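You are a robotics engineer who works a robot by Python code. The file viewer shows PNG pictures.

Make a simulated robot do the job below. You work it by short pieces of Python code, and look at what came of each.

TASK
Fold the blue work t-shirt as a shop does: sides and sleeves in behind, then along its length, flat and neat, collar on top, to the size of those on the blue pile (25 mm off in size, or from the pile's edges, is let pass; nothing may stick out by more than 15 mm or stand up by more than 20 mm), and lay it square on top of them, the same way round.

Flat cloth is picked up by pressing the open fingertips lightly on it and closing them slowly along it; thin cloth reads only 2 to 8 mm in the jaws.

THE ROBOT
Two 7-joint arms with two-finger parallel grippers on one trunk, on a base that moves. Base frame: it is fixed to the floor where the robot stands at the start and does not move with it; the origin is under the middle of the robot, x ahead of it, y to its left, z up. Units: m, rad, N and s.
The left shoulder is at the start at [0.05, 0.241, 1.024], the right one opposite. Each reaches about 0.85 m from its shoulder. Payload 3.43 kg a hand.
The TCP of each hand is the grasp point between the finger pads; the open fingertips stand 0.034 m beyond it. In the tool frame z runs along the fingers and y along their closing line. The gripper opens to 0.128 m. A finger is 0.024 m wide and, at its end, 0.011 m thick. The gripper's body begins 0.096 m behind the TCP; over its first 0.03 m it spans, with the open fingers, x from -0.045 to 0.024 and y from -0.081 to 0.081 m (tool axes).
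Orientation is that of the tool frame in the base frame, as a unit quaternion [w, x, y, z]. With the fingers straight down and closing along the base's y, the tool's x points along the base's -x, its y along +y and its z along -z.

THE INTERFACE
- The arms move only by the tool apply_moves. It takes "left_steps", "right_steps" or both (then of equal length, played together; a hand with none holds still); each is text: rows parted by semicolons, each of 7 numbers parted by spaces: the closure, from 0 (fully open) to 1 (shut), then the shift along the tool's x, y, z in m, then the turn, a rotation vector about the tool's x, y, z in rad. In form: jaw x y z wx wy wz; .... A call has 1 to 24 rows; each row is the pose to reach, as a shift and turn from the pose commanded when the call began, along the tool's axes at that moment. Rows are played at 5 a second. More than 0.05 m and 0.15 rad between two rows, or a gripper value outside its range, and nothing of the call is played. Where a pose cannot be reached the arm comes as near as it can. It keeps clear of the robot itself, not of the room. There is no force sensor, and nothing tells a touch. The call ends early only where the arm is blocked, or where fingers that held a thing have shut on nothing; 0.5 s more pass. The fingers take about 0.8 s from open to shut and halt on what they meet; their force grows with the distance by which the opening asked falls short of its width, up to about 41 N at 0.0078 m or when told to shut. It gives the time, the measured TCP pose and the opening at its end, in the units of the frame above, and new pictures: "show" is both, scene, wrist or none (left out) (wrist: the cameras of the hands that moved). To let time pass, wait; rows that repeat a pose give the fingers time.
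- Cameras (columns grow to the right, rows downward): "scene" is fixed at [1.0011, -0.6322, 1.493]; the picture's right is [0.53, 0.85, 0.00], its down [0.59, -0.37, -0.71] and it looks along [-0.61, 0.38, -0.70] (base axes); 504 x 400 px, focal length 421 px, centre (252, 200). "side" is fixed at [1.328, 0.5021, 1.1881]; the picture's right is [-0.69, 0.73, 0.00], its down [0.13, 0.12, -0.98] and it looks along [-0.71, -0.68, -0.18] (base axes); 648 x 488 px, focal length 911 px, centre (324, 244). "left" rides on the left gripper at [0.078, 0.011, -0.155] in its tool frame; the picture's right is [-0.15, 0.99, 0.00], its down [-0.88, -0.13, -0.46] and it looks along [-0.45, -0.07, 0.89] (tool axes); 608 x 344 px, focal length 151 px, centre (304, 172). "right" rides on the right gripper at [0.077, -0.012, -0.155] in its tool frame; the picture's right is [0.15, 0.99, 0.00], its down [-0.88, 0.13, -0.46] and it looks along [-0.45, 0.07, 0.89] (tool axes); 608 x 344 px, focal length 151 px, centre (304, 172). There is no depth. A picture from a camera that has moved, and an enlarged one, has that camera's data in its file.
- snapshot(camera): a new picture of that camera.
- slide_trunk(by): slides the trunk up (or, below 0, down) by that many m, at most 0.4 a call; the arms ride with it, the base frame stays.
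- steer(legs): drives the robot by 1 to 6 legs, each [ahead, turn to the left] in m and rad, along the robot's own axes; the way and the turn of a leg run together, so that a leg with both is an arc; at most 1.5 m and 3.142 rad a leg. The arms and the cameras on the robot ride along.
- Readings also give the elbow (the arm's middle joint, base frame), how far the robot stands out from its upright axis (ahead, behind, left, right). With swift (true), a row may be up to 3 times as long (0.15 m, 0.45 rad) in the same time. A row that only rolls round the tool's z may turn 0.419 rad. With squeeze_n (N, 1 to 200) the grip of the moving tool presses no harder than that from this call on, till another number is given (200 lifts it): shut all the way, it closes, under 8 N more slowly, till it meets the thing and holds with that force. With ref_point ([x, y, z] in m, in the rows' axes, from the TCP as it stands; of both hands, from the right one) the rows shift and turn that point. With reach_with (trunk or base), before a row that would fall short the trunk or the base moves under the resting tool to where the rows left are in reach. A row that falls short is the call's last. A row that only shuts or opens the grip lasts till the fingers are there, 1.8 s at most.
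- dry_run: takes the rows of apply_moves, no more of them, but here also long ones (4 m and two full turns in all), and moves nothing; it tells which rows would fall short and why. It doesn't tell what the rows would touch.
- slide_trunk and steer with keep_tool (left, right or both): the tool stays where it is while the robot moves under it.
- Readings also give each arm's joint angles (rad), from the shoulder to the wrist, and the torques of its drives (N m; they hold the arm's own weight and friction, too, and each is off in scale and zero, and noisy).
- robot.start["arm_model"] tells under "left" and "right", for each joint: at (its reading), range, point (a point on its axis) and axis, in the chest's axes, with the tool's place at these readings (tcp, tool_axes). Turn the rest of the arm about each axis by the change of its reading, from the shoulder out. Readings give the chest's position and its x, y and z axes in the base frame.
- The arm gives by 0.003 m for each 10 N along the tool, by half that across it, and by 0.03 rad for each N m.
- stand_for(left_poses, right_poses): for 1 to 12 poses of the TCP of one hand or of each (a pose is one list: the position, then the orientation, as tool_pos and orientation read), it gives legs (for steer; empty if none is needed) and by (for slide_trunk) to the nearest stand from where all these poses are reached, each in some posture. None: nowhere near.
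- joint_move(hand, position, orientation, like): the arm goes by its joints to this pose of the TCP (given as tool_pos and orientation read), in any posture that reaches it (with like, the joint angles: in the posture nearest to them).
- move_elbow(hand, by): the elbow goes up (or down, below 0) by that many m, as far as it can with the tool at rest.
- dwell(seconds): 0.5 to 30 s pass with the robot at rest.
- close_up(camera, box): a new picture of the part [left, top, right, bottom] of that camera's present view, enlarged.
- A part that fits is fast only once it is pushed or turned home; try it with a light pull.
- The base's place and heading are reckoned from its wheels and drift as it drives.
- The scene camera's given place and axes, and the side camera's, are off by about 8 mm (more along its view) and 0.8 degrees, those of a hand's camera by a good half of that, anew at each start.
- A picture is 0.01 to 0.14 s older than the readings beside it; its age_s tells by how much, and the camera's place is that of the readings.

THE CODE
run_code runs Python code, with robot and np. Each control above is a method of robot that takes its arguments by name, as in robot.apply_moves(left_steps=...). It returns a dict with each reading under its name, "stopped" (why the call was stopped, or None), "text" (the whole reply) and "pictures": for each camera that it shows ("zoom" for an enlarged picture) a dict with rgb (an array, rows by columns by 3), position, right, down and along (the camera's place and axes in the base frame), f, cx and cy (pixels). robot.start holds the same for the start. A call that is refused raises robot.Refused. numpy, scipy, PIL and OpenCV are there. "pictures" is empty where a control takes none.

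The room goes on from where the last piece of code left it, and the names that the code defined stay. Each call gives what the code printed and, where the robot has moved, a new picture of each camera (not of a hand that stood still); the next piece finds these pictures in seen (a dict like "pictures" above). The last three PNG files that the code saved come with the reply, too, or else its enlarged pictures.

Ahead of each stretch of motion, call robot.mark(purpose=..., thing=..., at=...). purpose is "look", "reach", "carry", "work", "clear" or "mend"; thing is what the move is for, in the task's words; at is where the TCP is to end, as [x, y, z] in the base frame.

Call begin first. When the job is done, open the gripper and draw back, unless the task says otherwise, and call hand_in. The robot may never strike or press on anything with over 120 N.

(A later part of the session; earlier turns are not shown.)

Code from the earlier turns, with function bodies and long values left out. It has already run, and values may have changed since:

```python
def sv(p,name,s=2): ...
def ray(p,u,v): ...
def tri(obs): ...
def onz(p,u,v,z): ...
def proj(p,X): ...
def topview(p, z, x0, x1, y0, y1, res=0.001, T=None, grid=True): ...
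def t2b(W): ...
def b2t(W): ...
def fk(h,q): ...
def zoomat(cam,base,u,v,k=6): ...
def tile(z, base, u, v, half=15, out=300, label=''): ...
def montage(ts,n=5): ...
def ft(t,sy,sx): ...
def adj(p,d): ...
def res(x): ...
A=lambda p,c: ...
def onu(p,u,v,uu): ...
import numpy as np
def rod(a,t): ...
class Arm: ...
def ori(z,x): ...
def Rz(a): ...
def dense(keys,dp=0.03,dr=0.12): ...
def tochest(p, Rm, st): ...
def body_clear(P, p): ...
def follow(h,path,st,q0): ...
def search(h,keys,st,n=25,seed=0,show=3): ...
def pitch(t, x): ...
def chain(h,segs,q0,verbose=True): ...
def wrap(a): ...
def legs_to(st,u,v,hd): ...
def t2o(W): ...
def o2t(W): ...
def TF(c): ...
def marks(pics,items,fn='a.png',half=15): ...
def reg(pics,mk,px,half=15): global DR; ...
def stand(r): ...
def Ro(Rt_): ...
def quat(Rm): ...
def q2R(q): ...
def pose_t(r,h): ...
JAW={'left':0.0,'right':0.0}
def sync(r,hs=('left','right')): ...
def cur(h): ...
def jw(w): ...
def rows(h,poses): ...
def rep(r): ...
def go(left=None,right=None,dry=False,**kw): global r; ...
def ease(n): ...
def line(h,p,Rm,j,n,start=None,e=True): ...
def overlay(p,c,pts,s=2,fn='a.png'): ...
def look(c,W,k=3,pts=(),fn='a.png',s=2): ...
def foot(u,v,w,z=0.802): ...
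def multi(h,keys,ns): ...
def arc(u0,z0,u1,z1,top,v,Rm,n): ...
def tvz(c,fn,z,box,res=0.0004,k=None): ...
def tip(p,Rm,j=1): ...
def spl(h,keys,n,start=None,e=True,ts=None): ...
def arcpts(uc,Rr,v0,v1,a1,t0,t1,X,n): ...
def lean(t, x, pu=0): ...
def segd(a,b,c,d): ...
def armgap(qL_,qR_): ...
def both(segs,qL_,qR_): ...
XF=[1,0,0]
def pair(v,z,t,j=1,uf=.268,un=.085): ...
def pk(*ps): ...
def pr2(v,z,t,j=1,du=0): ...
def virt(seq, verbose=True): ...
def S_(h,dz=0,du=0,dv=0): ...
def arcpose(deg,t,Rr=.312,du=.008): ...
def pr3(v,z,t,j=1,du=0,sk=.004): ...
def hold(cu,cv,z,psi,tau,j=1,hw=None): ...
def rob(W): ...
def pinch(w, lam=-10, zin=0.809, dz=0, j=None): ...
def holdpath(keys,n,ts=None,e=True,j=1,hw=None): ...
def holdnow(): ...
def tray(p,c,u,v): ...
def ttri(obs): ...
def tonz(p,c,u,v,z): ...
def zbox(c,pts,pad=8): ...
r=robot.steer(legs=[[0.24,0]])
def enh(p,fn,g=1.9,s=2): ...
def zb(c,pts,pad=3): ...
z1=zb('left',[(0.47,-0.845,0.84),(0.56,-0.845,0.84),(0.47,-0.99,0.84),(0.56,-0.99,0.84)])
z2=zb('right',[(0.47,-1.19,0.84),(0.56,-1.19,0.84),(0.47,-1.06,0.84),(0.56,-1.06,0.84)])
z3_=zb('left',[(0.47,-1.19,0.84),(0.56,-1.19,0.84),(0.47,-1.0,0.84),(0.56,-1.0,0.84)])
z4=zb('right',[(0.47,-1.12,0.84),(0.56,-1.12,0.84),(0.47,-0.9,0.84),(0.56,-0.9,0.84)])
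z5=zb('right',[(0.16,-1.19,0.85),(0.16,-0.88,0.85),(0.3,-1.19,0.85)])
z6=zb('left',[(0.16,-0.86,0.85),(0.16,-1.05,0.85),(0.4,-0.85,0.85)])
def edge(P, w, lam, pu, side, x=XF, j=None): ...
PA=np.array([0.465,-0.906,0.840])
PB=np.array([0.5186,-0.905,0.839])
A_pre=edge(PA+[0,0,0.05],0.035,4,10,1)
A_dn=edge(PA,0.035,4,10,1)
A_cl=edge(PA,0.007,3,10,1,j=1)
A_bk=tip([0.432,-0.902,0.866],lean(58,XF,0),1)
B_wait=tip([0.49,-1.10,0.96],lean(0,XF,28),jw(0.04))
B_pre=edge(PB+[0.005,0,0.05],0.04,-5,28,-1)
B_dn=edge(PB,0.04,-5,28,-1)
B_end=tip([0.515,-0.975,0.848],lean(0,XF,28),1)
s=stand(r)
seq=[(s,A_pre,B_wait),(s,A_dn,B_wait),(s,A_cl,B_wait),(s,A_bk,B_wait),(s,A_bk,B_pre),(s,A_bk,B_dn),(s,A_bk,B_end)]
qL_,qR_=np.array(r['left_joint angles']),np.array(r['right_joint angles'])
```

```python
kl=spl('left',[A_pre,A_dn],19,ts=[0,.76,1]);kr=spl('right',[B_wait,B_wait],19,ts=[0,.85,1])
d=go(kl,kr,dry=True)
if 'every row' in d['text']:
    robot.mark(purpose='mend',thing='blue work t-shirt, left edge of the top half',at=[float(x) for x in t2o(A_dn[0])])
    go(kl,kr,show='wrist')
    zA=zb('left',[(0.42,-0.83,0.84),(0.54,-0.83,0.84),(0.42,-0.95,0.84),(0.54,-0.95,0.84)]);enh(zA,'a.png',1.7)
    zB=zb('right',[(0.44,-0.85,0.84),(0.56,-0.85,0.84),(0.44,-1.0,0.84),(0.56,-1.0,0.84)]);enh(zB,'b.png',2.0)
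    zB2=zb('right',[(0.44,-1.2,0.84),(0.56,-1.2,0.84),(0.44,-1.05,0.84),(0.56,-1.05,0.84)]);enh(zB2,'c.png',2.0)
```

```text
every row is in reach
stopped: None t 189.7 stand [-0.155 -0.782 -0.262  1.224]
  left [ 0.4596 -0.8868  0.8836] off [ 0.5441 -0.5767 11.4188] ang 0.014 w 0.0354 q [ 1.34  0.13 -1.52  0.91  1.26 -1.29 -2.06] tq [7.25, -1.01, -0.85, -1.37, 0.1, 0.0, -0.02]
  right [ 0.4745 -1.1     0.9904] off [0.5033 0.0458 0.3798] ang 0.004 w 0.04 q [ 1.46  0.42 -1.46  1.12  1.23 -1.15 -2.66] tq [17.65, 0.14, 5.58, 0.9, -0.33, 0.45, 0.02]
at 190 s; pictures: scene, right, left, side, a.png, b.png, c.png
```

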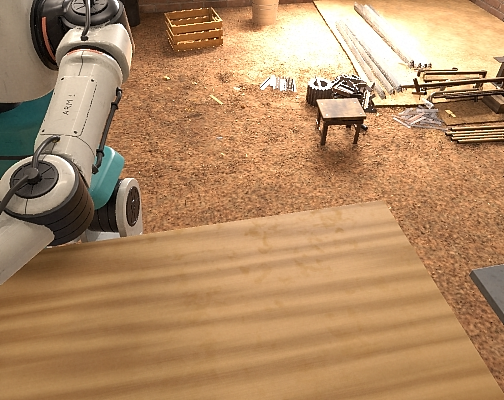

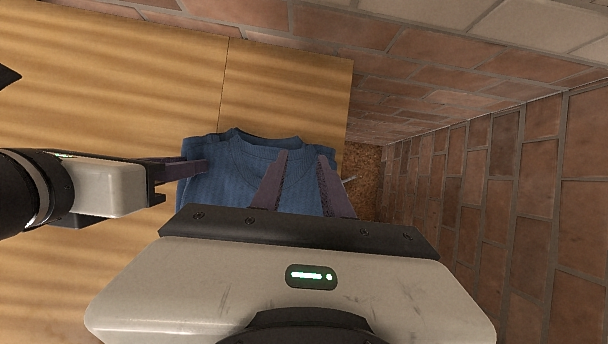

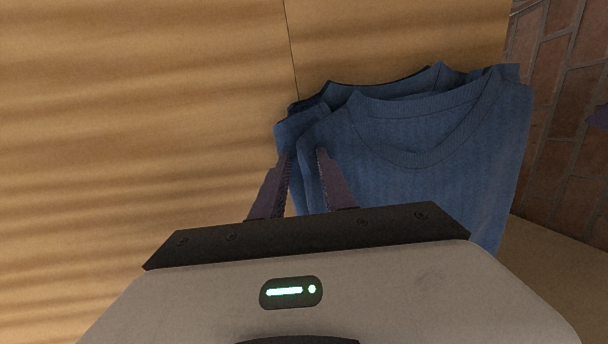

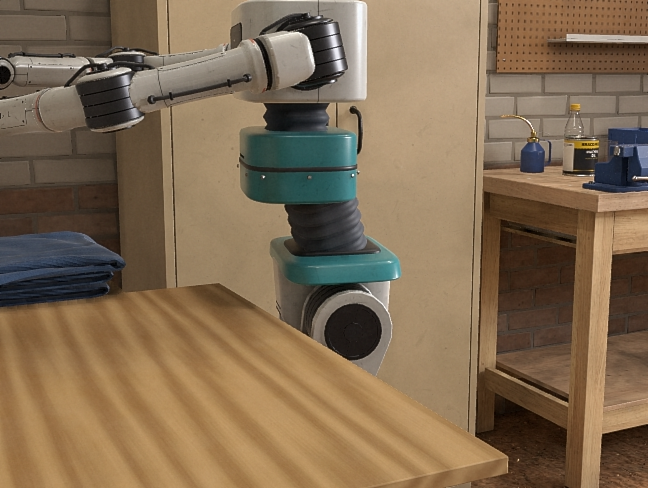

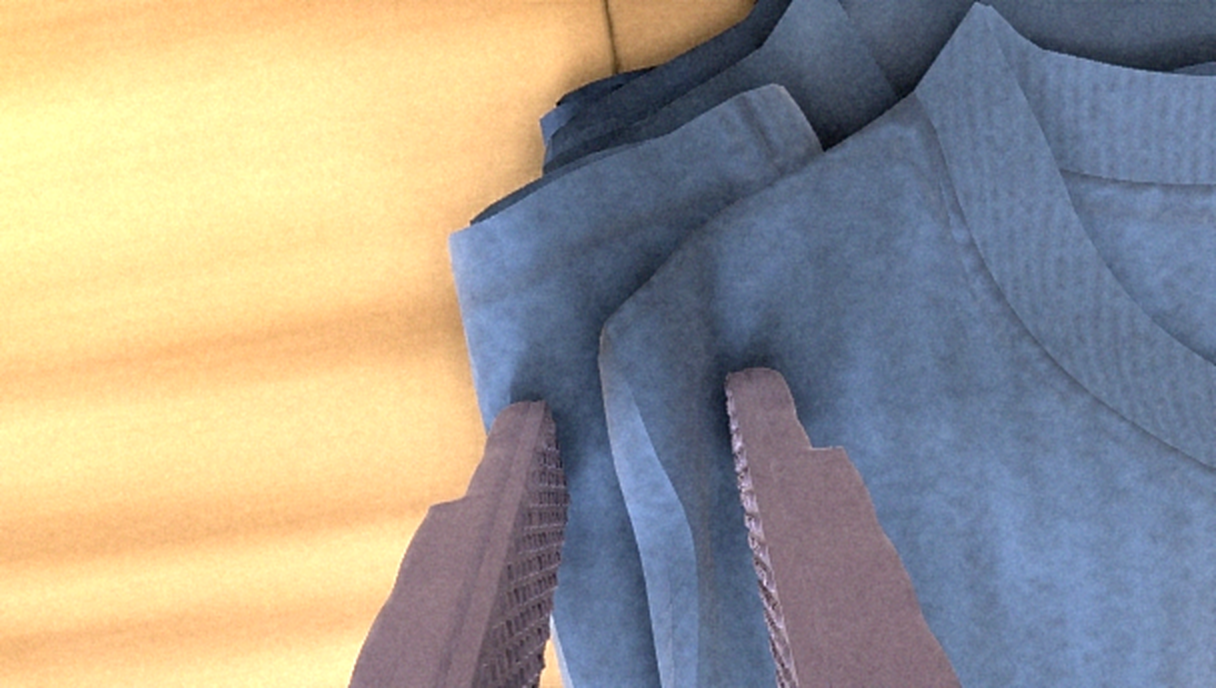

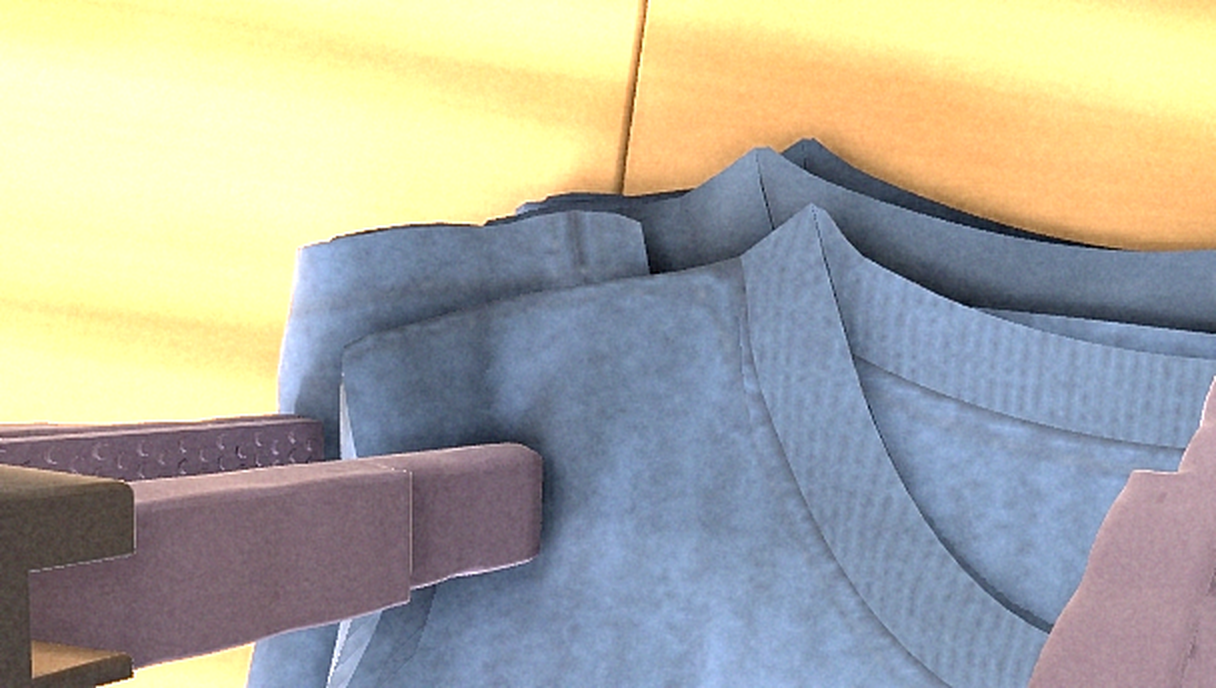

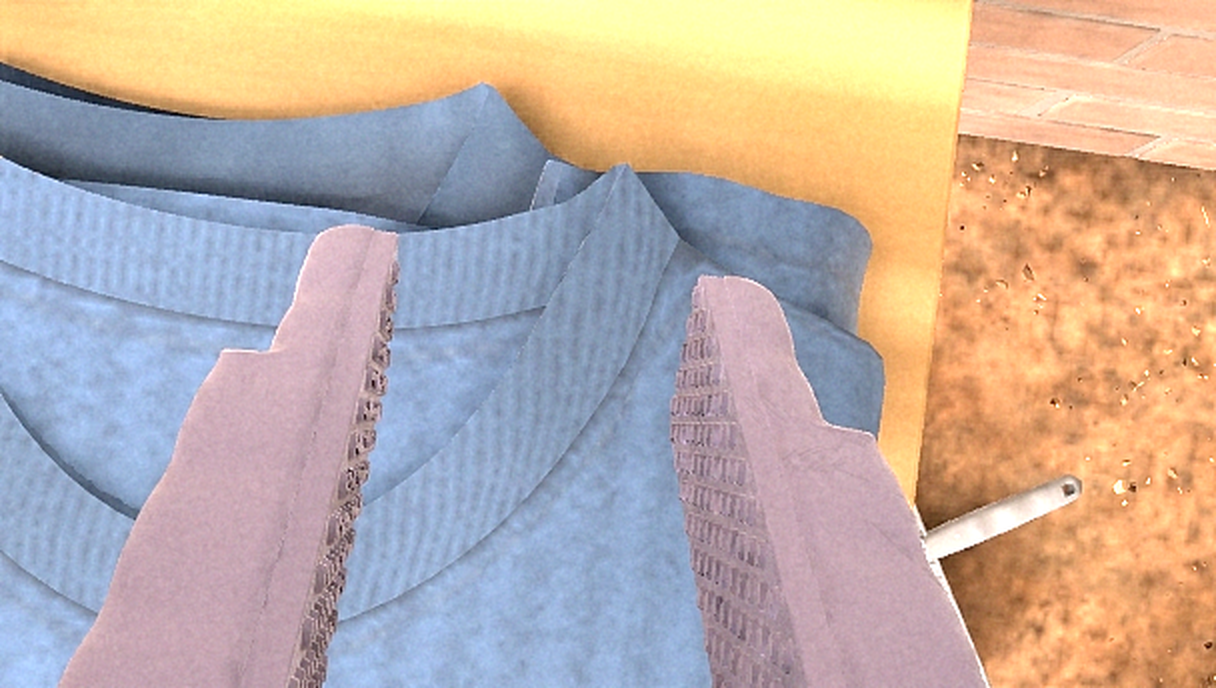

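```python
PA=np.array([0.465,-0.906,0.8485])
kl=[edge(PA,w,lam,10,1) for w,lam in [(0.035,4),(0.031,4),(0.027,4),(0.023,4),(0.019,3.7),(0.0155,3.4),(0.012,3)]]+[edge(PA+[0,0,0.001],0.007,3,10,1,j=1)]*3
robot.mark(purpose='mend',thing='blue work t-shirt, left edge of the top half',at=[float(x) for x in t2o(kl[-1][0])])
go(kl,None,show='wrist')
zA=zb('left',[(0.42,-0.83,0.84),(0.54,-0.83,0.84),(0.42,-0.95,0.84),(0.54,-0.95,0.84)]);enh(zA,'a.png',1.7)
zB=zb('right',[(0.44,-0.85,0.84),(0.56,-0.85,0.84),(0.44,-1.0,0.84),(0.56,-1.0,0.84)]);enh(zB,'b.png',2.0)
```

```text
stopped: None t 192.1 stand [-0.154 -0.782 -0.262  1.224]
  left [ 0.459  -0.9017  0.8866] off [-0.0879 -0.9742  3.8456] ang 0.008 w 0.0041 q [ 1.35  0.06 -1.52  0.83  1.26 -1.31 -2.08] tq [13.81, -1.06, 2.09, -1.62, -0.28, 0.12, -0.09]
  right [ 0.475  -1.1002  0.9894] off [ 0.9278 -0.2184 -0.6202] ang 0.004 w 0.04 q [ 1.46  0.42 -1.46  1.13  1.23 -1.15 -2.66] tq [17.64, 0.21, 5.69, 0.8, -0.23, 0.47, 0.0]
at 192 s; pictures: scene, left, side, a.png, b.png
```

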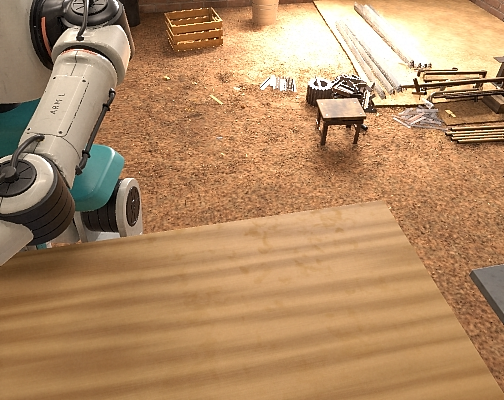

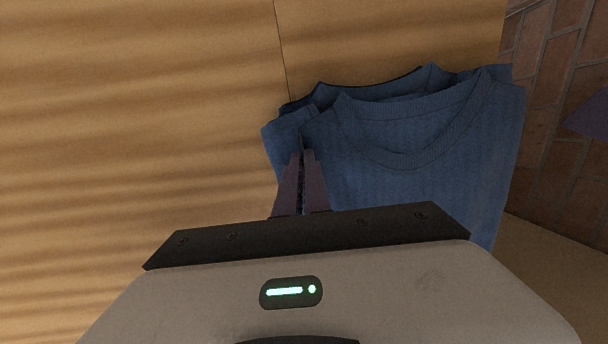

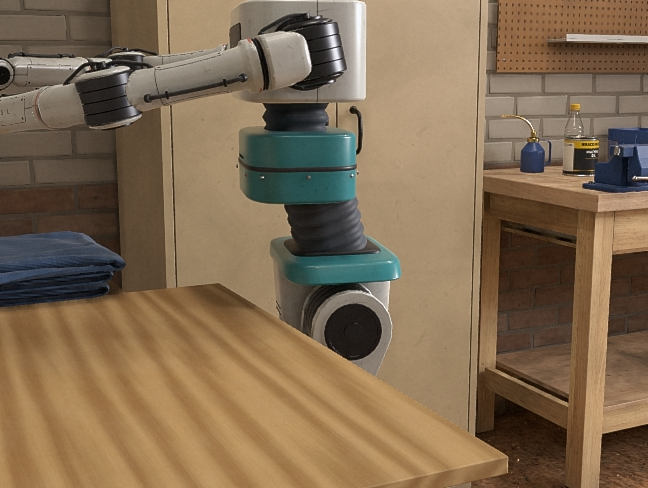

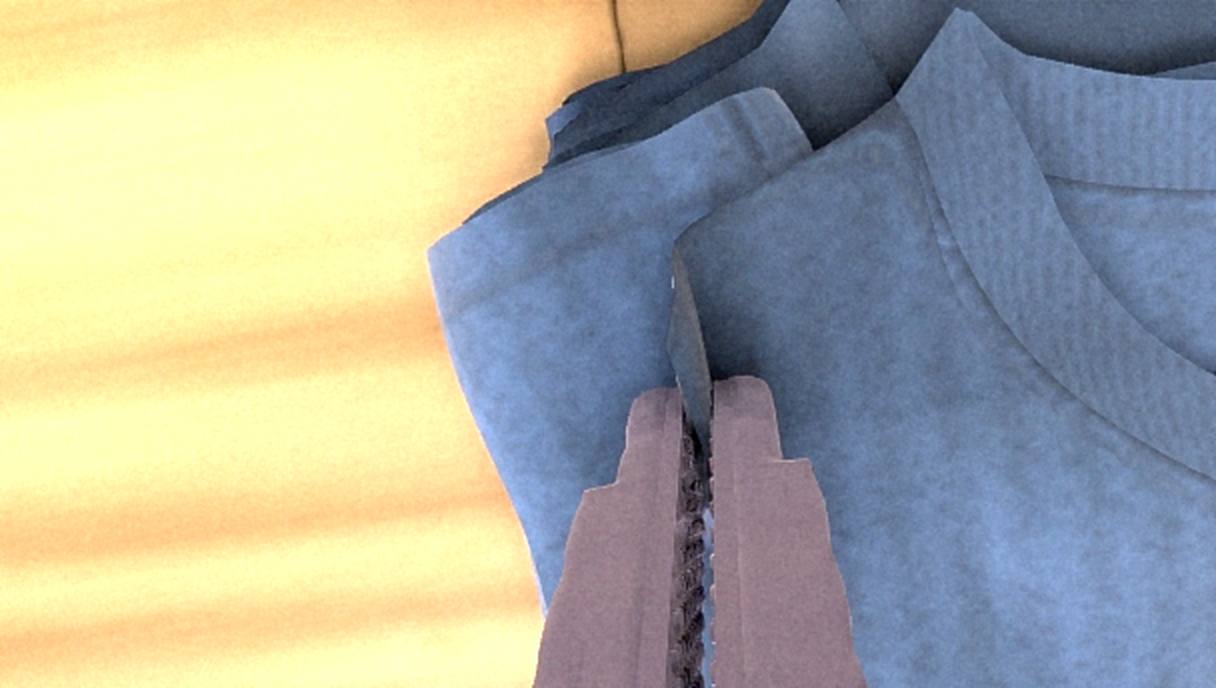

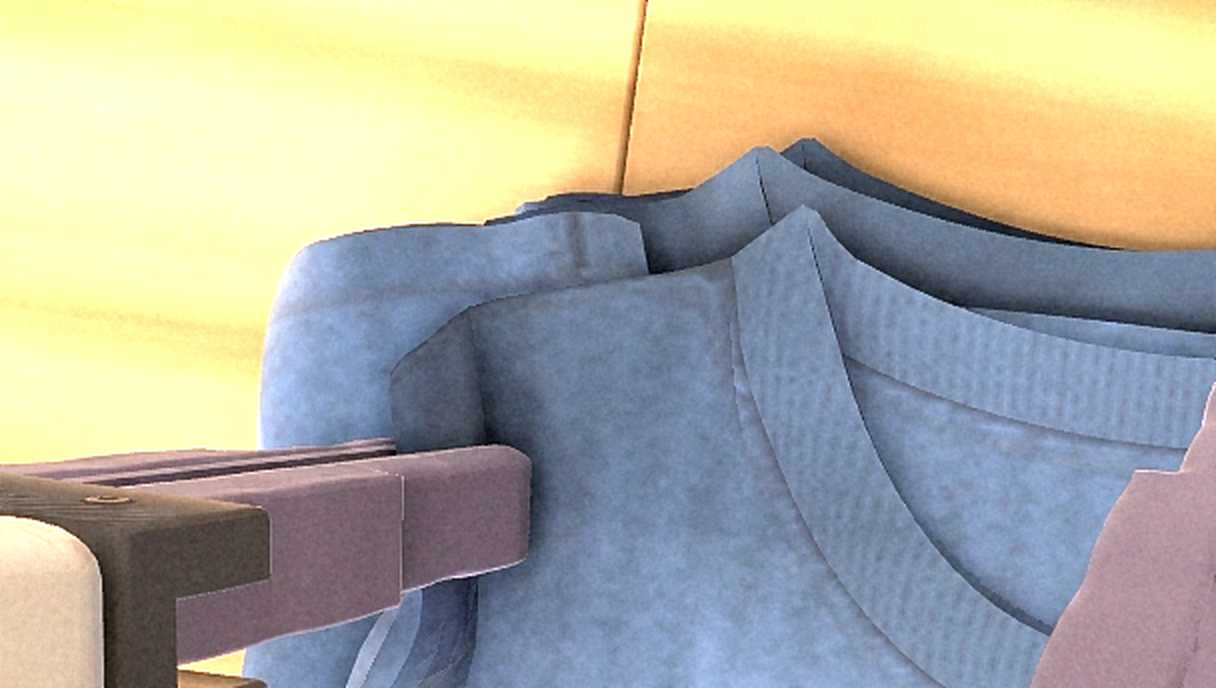

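```python
A_up=tip([0.458,-0.902,0.868],lean(15,XF,8),1);A_bk=tip([0.430,-0.900,0.874],lean(66,XF,0),1)
B_pre=edge([0.525,-0.925,0.905],0.04,-3,28,-1)
kl=spl('left',[A_up,A_bk,A_bk],16,ts=[0,.2,.8,1]);kr=spl('right',[(*cur('right'),JAW['right']),B_pre],16,ts=[0,.35,1])
d=go(kl,kr,dry=True)
if 'every row' in d['text']:
    robot.mark(purpose='mend',thing='blue work t-shirt, left hem flap',at=[float(x) for x in t2o(B_pre[0])])
    go(kl,kr,show='wrist')
    zA=zb('left',[(0.44,-0.85,0.84),(0.56,-0.85,0.84),(0.44,-1.0,0.9),(0.56,-1.0,0.9)]);enh(zA,'a.png',1.7)
    zB=zb('right',[(0.44,-0.84,0.84),(0.56,-0.84,0.84),(0.44,-1.02,0.84),(0.56,-1.02,0.84)]);enh(zB,'b.png',2.0)
    tvz('right','c.png',0.845,(0.42,0.58,-1.10,-0.83),res=0.00025)
```

```text
every row is in reach
stopped: None t 196.4 stand [-0.153 -0.782 -0.262  1.222]
  left [ 0.4299 -0.869   0.8877] off [-0.0999 -0.1097 -0.129 ] ang 0.001 w 0.0039 q [ 0.78  0.52 -0.91  1.13  2.03 -0.9  -2.96] tq [14.58, 1.63, 4.52, 2.65, 0.79, 0.16, 0.01]
  right [ 0.5089 -0.9473  0.9332] off [-0.1584 -0.7141 -0.7324] ang 0.002 w 0.04 q [ 1.39  0.02 -1.49  0.82  1.16 -1.06 -2.52] tq [17.63, -0.67, 4.43, 1.3, -0.28, 0.42, -0.03]
at 196 s; pictures: scene, right, left, side, a.png, b.png, c.png
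```

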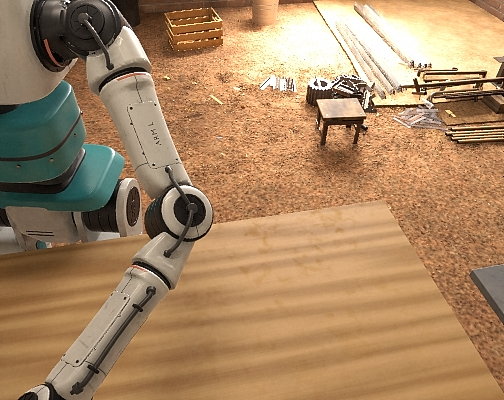

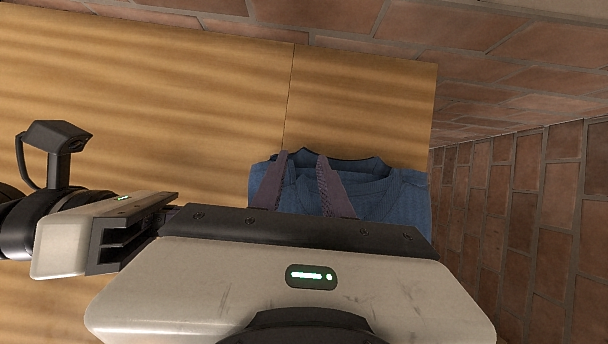

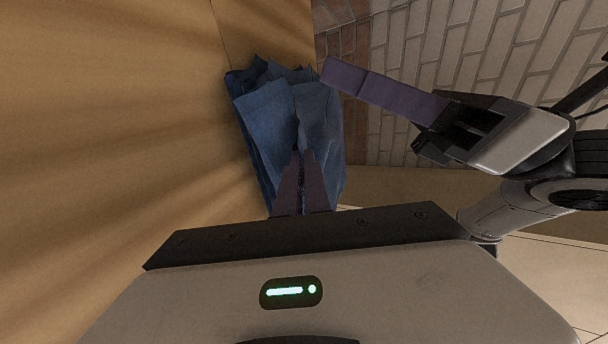

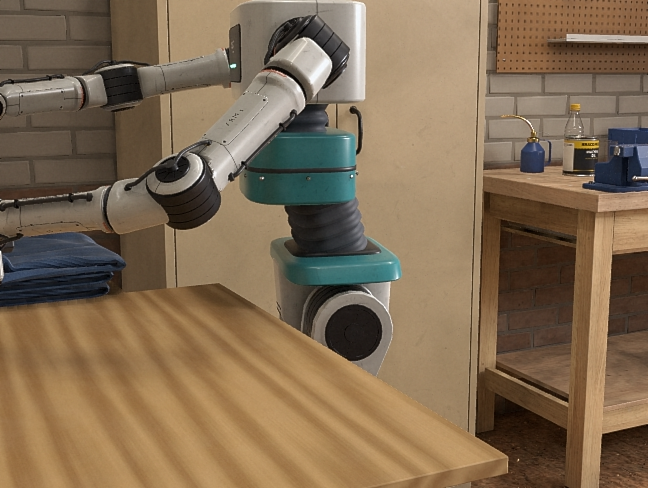

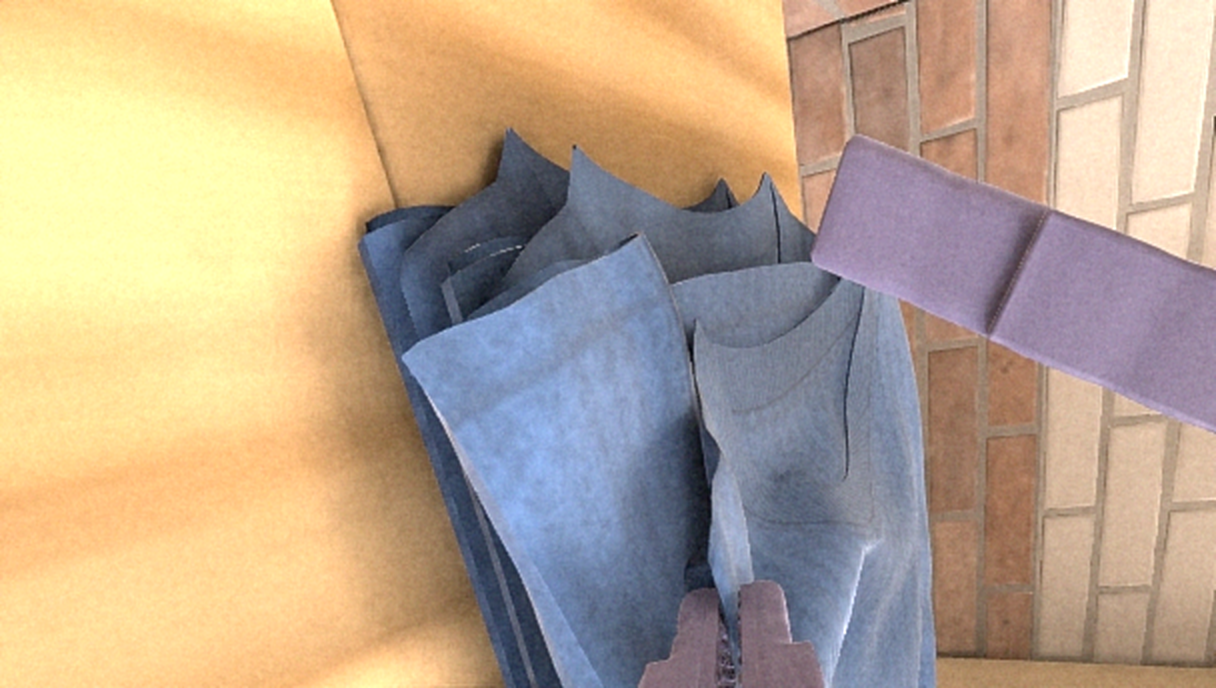

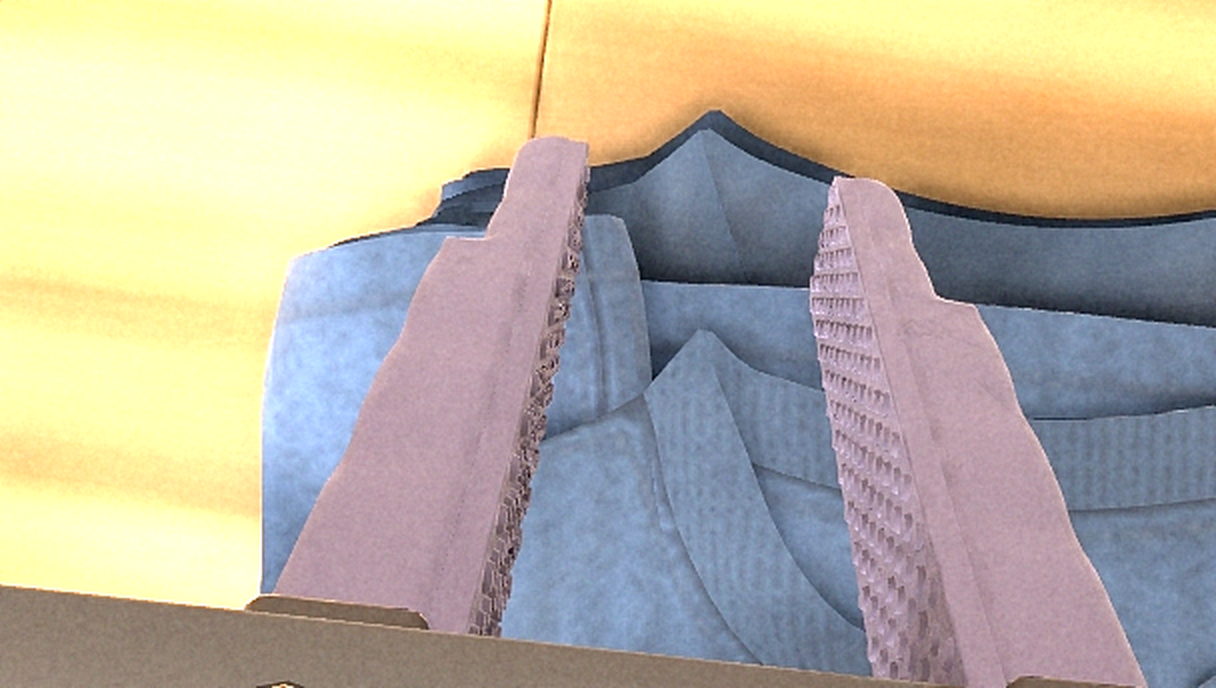

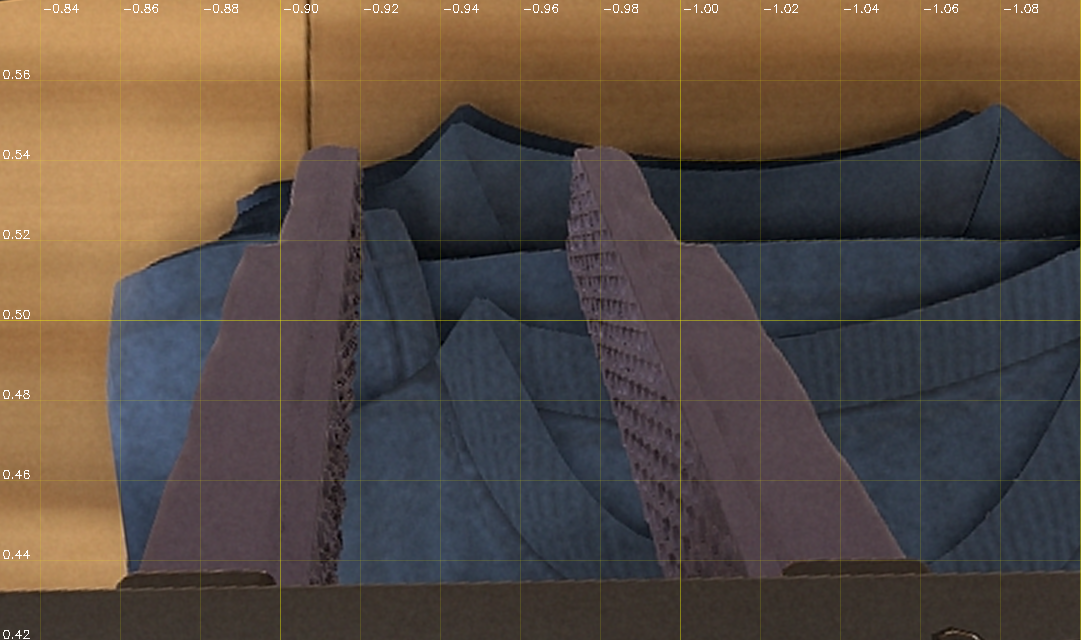

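```python
print('flap corner',ttri([(zA,'left',640,235),(zB,'right',622,218)]),'neck L',ttri([(zA,'left',697,318),(zB,'right',701,331)]),'hem corner',ttri([(zA,'left',402,358),(zB,'right',290,260)]),'pile cL',ttri([(zA,'left',575,147),(zB,'right',706,129)]))
PB=np.array([0.522,-0.907,0.8495])
B_dn=edge(PB,0.04,-2,28,-1)
kr=spl('right',[edge(PB+[0.004,0,0.02],0.04,-2,28,-1),B_dn],7,ts=[0,.55,1])
d=go(None,kr,dry=True)
if 'every row' in d['text']:
    robot.mark(purpose='mend',thing='blue work t-shirt, left hem flap',at=[float(x) for x in t2o(B_dn[0])])
    go(None,kr,show='wrist')
    zA=zb('left',[(0.44,-0.85,0.84),(0.56,-0.85,0.84),(0.44,-1.0,0.9),(0.56,-1.0,0.9)]);enh(zA,'a.png',1.7)
    zB=zb('right',[(0.46,-0.85,0.84),(0.56,-0.85,0.84),(0.46,-1.0,0.84),(0.56,-1.0,0.84)]);enh(zB,'b.png',2.0)
```

```text
flap corner (array([ 0.5286, -0.929 ,  0.8486]), [0.0012, 0.0012]) neck L (array([ 0.5071, -0.9491,  0.8513]), [0.0016, 0.0016]) hem corner (array([ 0.5095, -0.854 ,  0.8315]), [0.0, 0.0]) pile cL (array([ 0.5542, -0.9441,  0.8246]), [0.0012, 0.0012])
every row is in reach
stopped: None t 198.2 stand [-0.154 -0.782 -0.262  1.222]
  left [ 0.4296 -0.8691  0.888 ] off [-0.4157 -0.1251  0.171 ] ang 0.003 w 0.0039 q [ 0.78  0.52 -0.91  1.13  2.03 -0.9  -2.96] tq [14.59, 0.62, 4.11, 2.48, 0.81, 0.1, -0.09]
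  right [ 0.5071 -0.9281  0.882 ] off [ 1.083  -0.0586  3.1961] ang 0.005 w 0.04 q [ 1.3  -0.07 -1.52  0.71  1.09 -0.98 -2.52] tq [12.89, -1.5, 2.39, 1.59, 0.17, -0.43, 0.03]
at 198 s; pictures: scene, right, side, a.png, b.png
```

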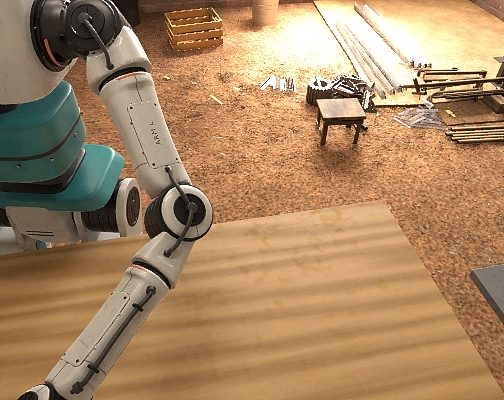

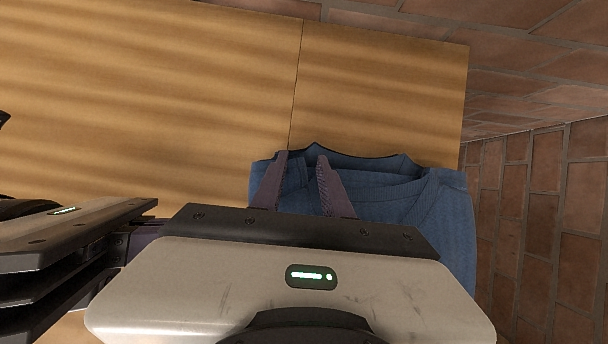

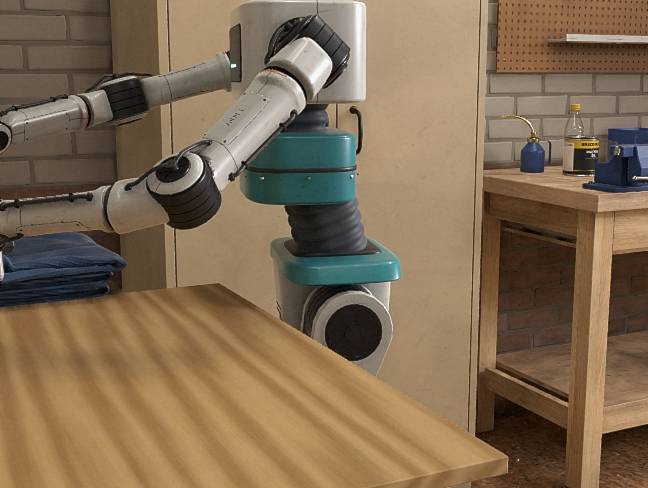

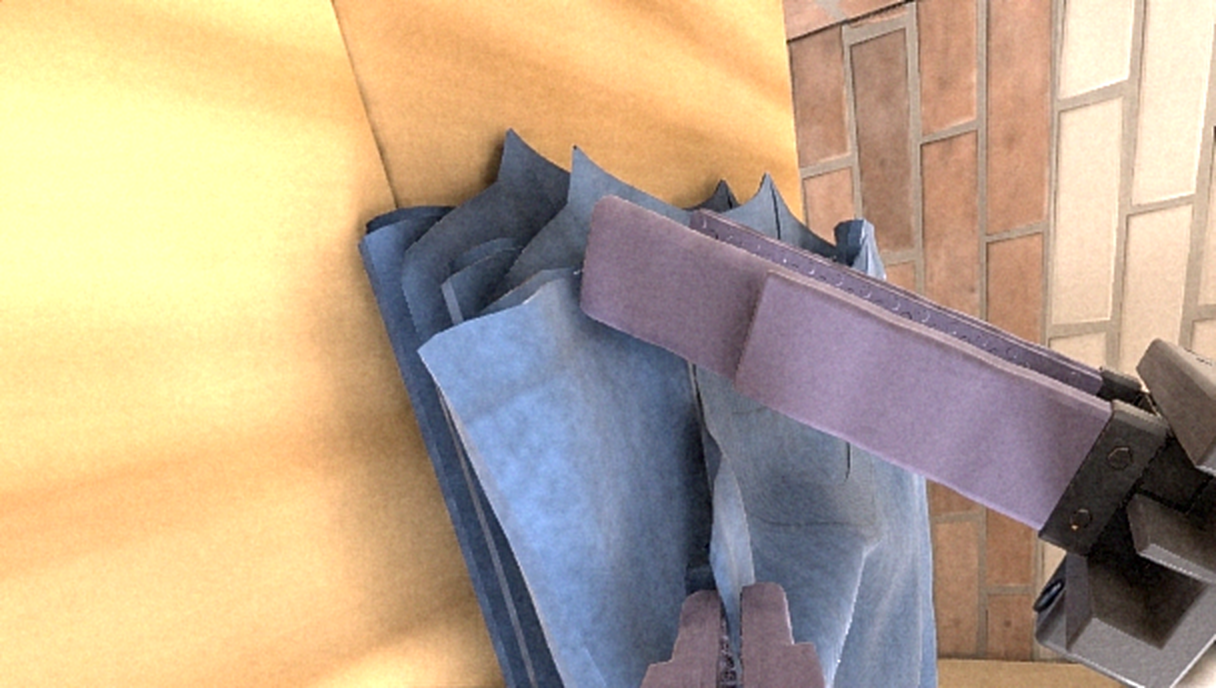

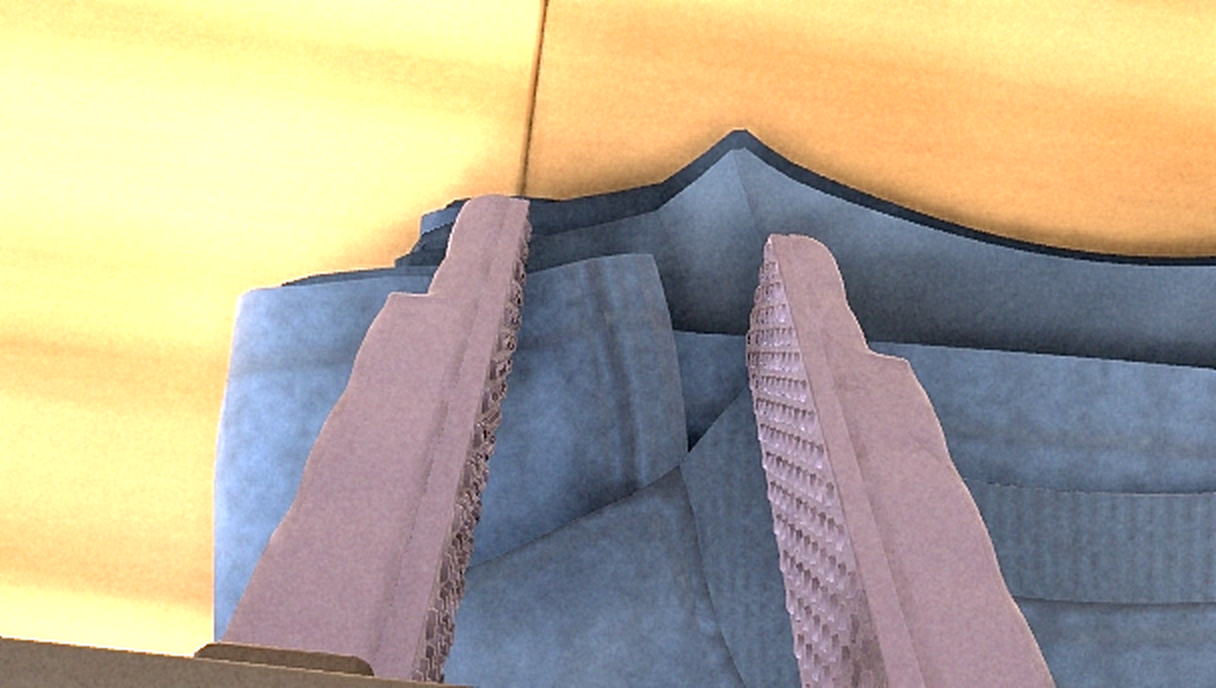

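```python
PB=np.array([0.5225,-0.907,0.8512])
kr=[edge(PB,w,-1,28,-1) for w in (0.036,0.032,0.028,0.024,0.020,0.016,0.012)]+[edge(PB+[0,0,0.0005],0.005,-1,28,-1,j=1)]*3
robot.mark(purpose='mend',thing='blue work t-shirt, left hem flap',at=[float(x) for x in t2o(kr[-1][0])])
go(None,kr,show='wrist')
zA=zb('left',[(0.44,-0.85,0.84),(0.56,-0.85,0.84),(0.44,-1.0,0.9),(0.56,-1.0,0.9)]);enh(zA,'a.png',1.7)
zB=zb('right',[(0.46,-0.85,0.84),(0.56,-0.85,0.84),(0.46,-1.0,0.84),(0.56,-1.0,0.84)]);enh(zB,'b.png',2.0)
```

```text
stopped: None t 200.3 stand [-0.154 -0.782 -0.262  1.222]
  left [ 0.4297 -0.8691  0.8879] off [-0.2863 -0.1821  0.071 ] ang 0.003 w 0.0039 q [ 0.78  0.52 -0.91  1.13  2.03 -0.9  -2.96] tq [14.94, 1.38, 4.23, 2.65, 0.82, 0.11, -0.01]
  right [ 0.5071 -0.9116  0.8826] off [ 0.5994 -1.543   0.928 ] ang 0.006 w 0.0031 q [ 1.31 -0.13 -1.53  0.66  1.08 -0.99 -2.5 ] tq [15.53, -2.78, 3.33, 1.45, 0.04, 0.36, -0.03]
at 200 s; pictures: scene, right, side, a.png, b.png
```

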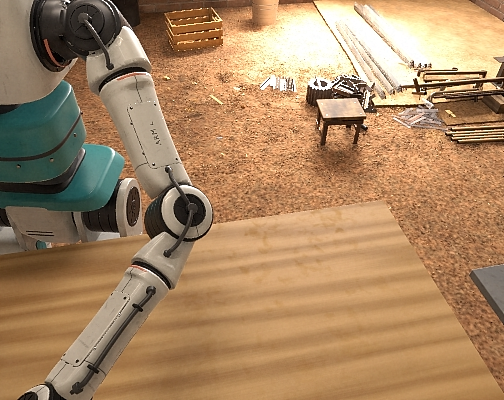

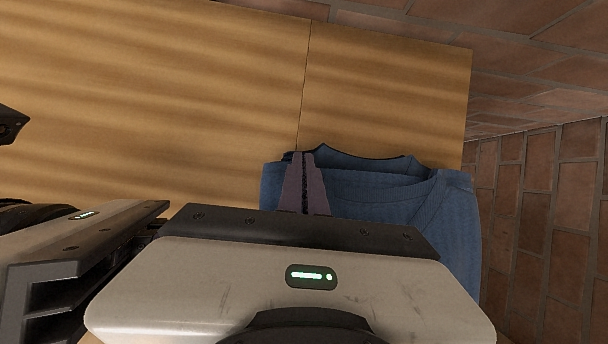

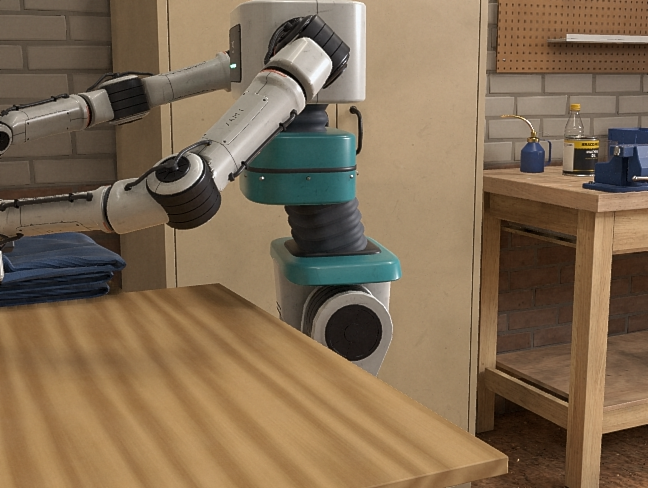

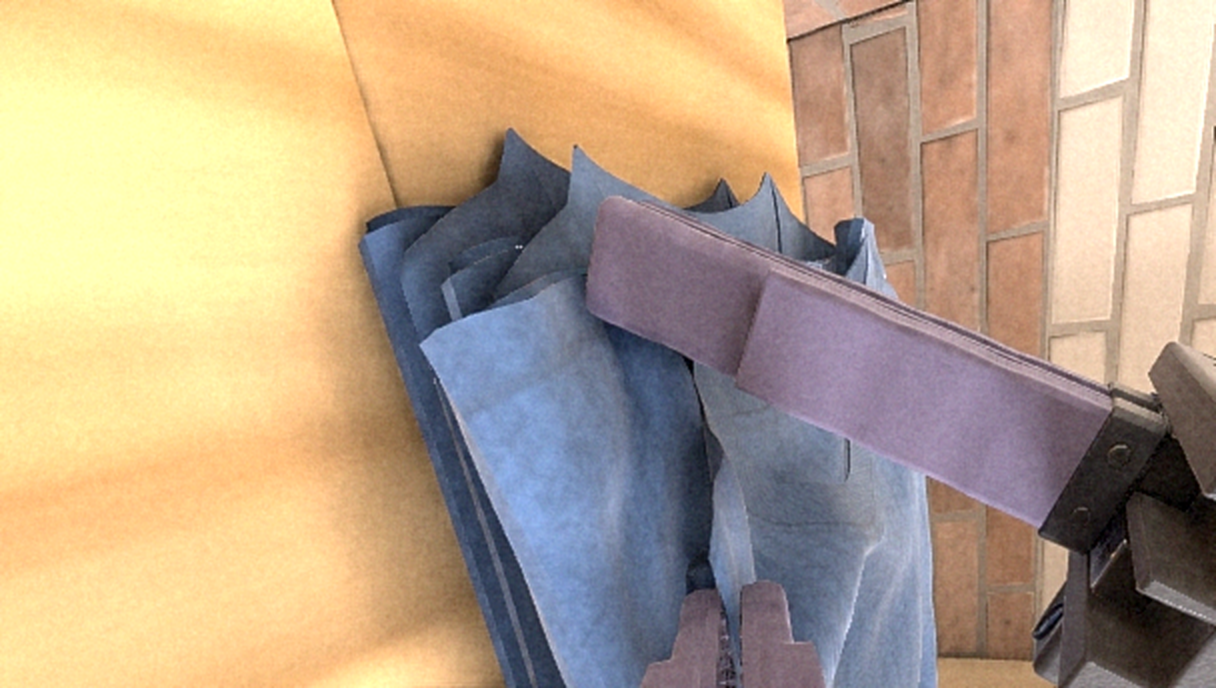

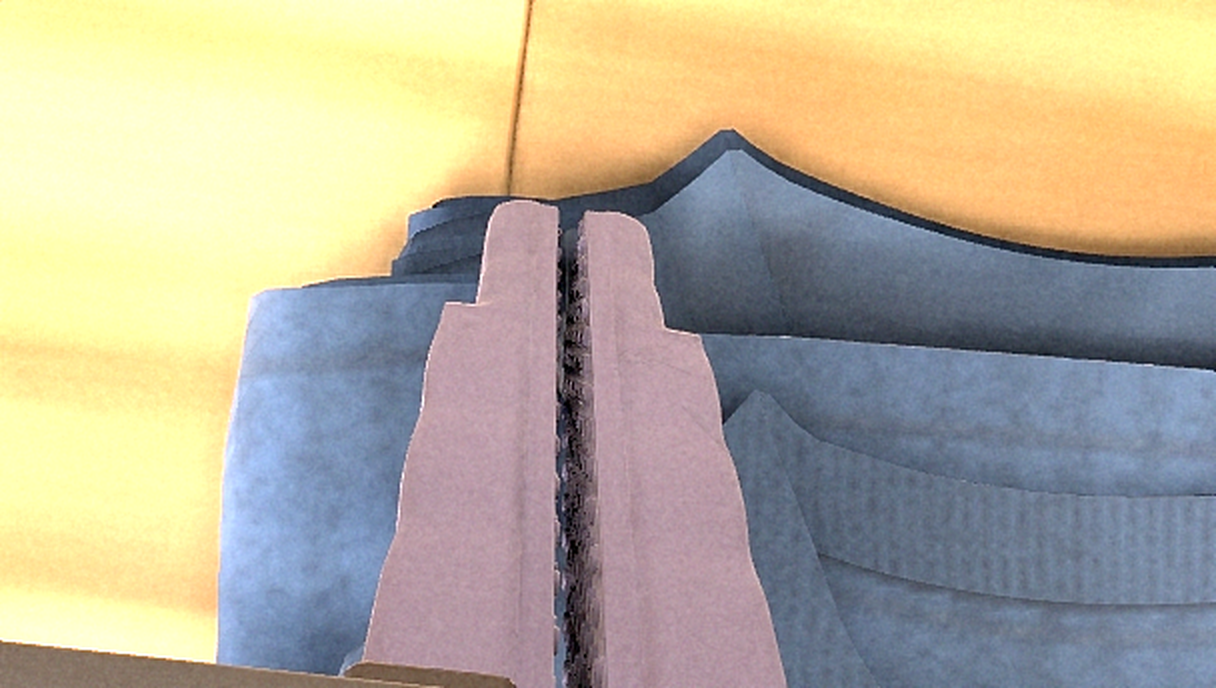

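```python
def arcB(dv,z,lam=-1):
    c=np.array([0.19,-0.89]);p0=np.array([0.515,-0.909]);R_=np.linalg.norm(p0-c);v=p0[1]+dv;u=c[0]+np.sqrt(R_**2-(v-c[1])**2)
    a=np.arctan2(v-c[1],u-c[0])-np.arctan2(*(p0-c)[::-1])
    return tip([u+0.0075,v,z],Rz(a)@lean(lam,XF,28),1)
kr=spl('right',[arcB(-0.008,0.859),arcB(-0.035,0.861),arcB(-0.062,0.859)],10,ts=[0,.22,.62,1])
d=go(None,kr,dry=True)
if 'every row' in d['text']:
    robot.mark(purpose='mend',thing='blue work t-shirt, left hem flap',at=[float(x) for x in t2o(kr[-1][0])])
    go(None,kr,show='wrist')
    zA=zb('left',[(0.30,-0.85,0.84),(0.56,-0.85,0.84),(0.30,-1.0,0.9),(0.56,-1.0,0.9)]);enh(zA,'a.png',1.7)
    zB=zb('right',[(0.46,-0.85,0.84),(0.56,-0.85,0.84),(0.46,-1.03,0.84),(0.56,-1.03,0.84)]);enh(zB,'b.png',2.0)
    tvz('right','c.png',0.848,(0.42,0.58,-1.20,-0.83),res=0.0003)
```

```text
every row is in reach
stopped: None t 202.6 stand [-0.153 -0.782 -0.262  1.222]
  left [ 0.4298 -0.8692  0.8877] off [-0.1569 -0.2391 -0.129 ] ang 0.001 w 0.0039 q [ 0.78  0.52 -0.91  1.13  2.03 -0.9  -2.96] tq [14.75, 1.47, 4.13, 2.61, 0.78, 0.22, 0.09]
  right [ 0.4974 -0.968   0.8889] off [ 0.3673  0.4352 -0.1156] ang 0.005 w 0.0031 q [ 1.34  0.02 -1.57  0.82  1.04 -1.06 -2.26] tq [17.54, -0.71, 4.37, 0.58, -0.53, 0.22, 0.0]
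at 203 s; pictures: scene, right, side, a.png, b.png, c.png
```

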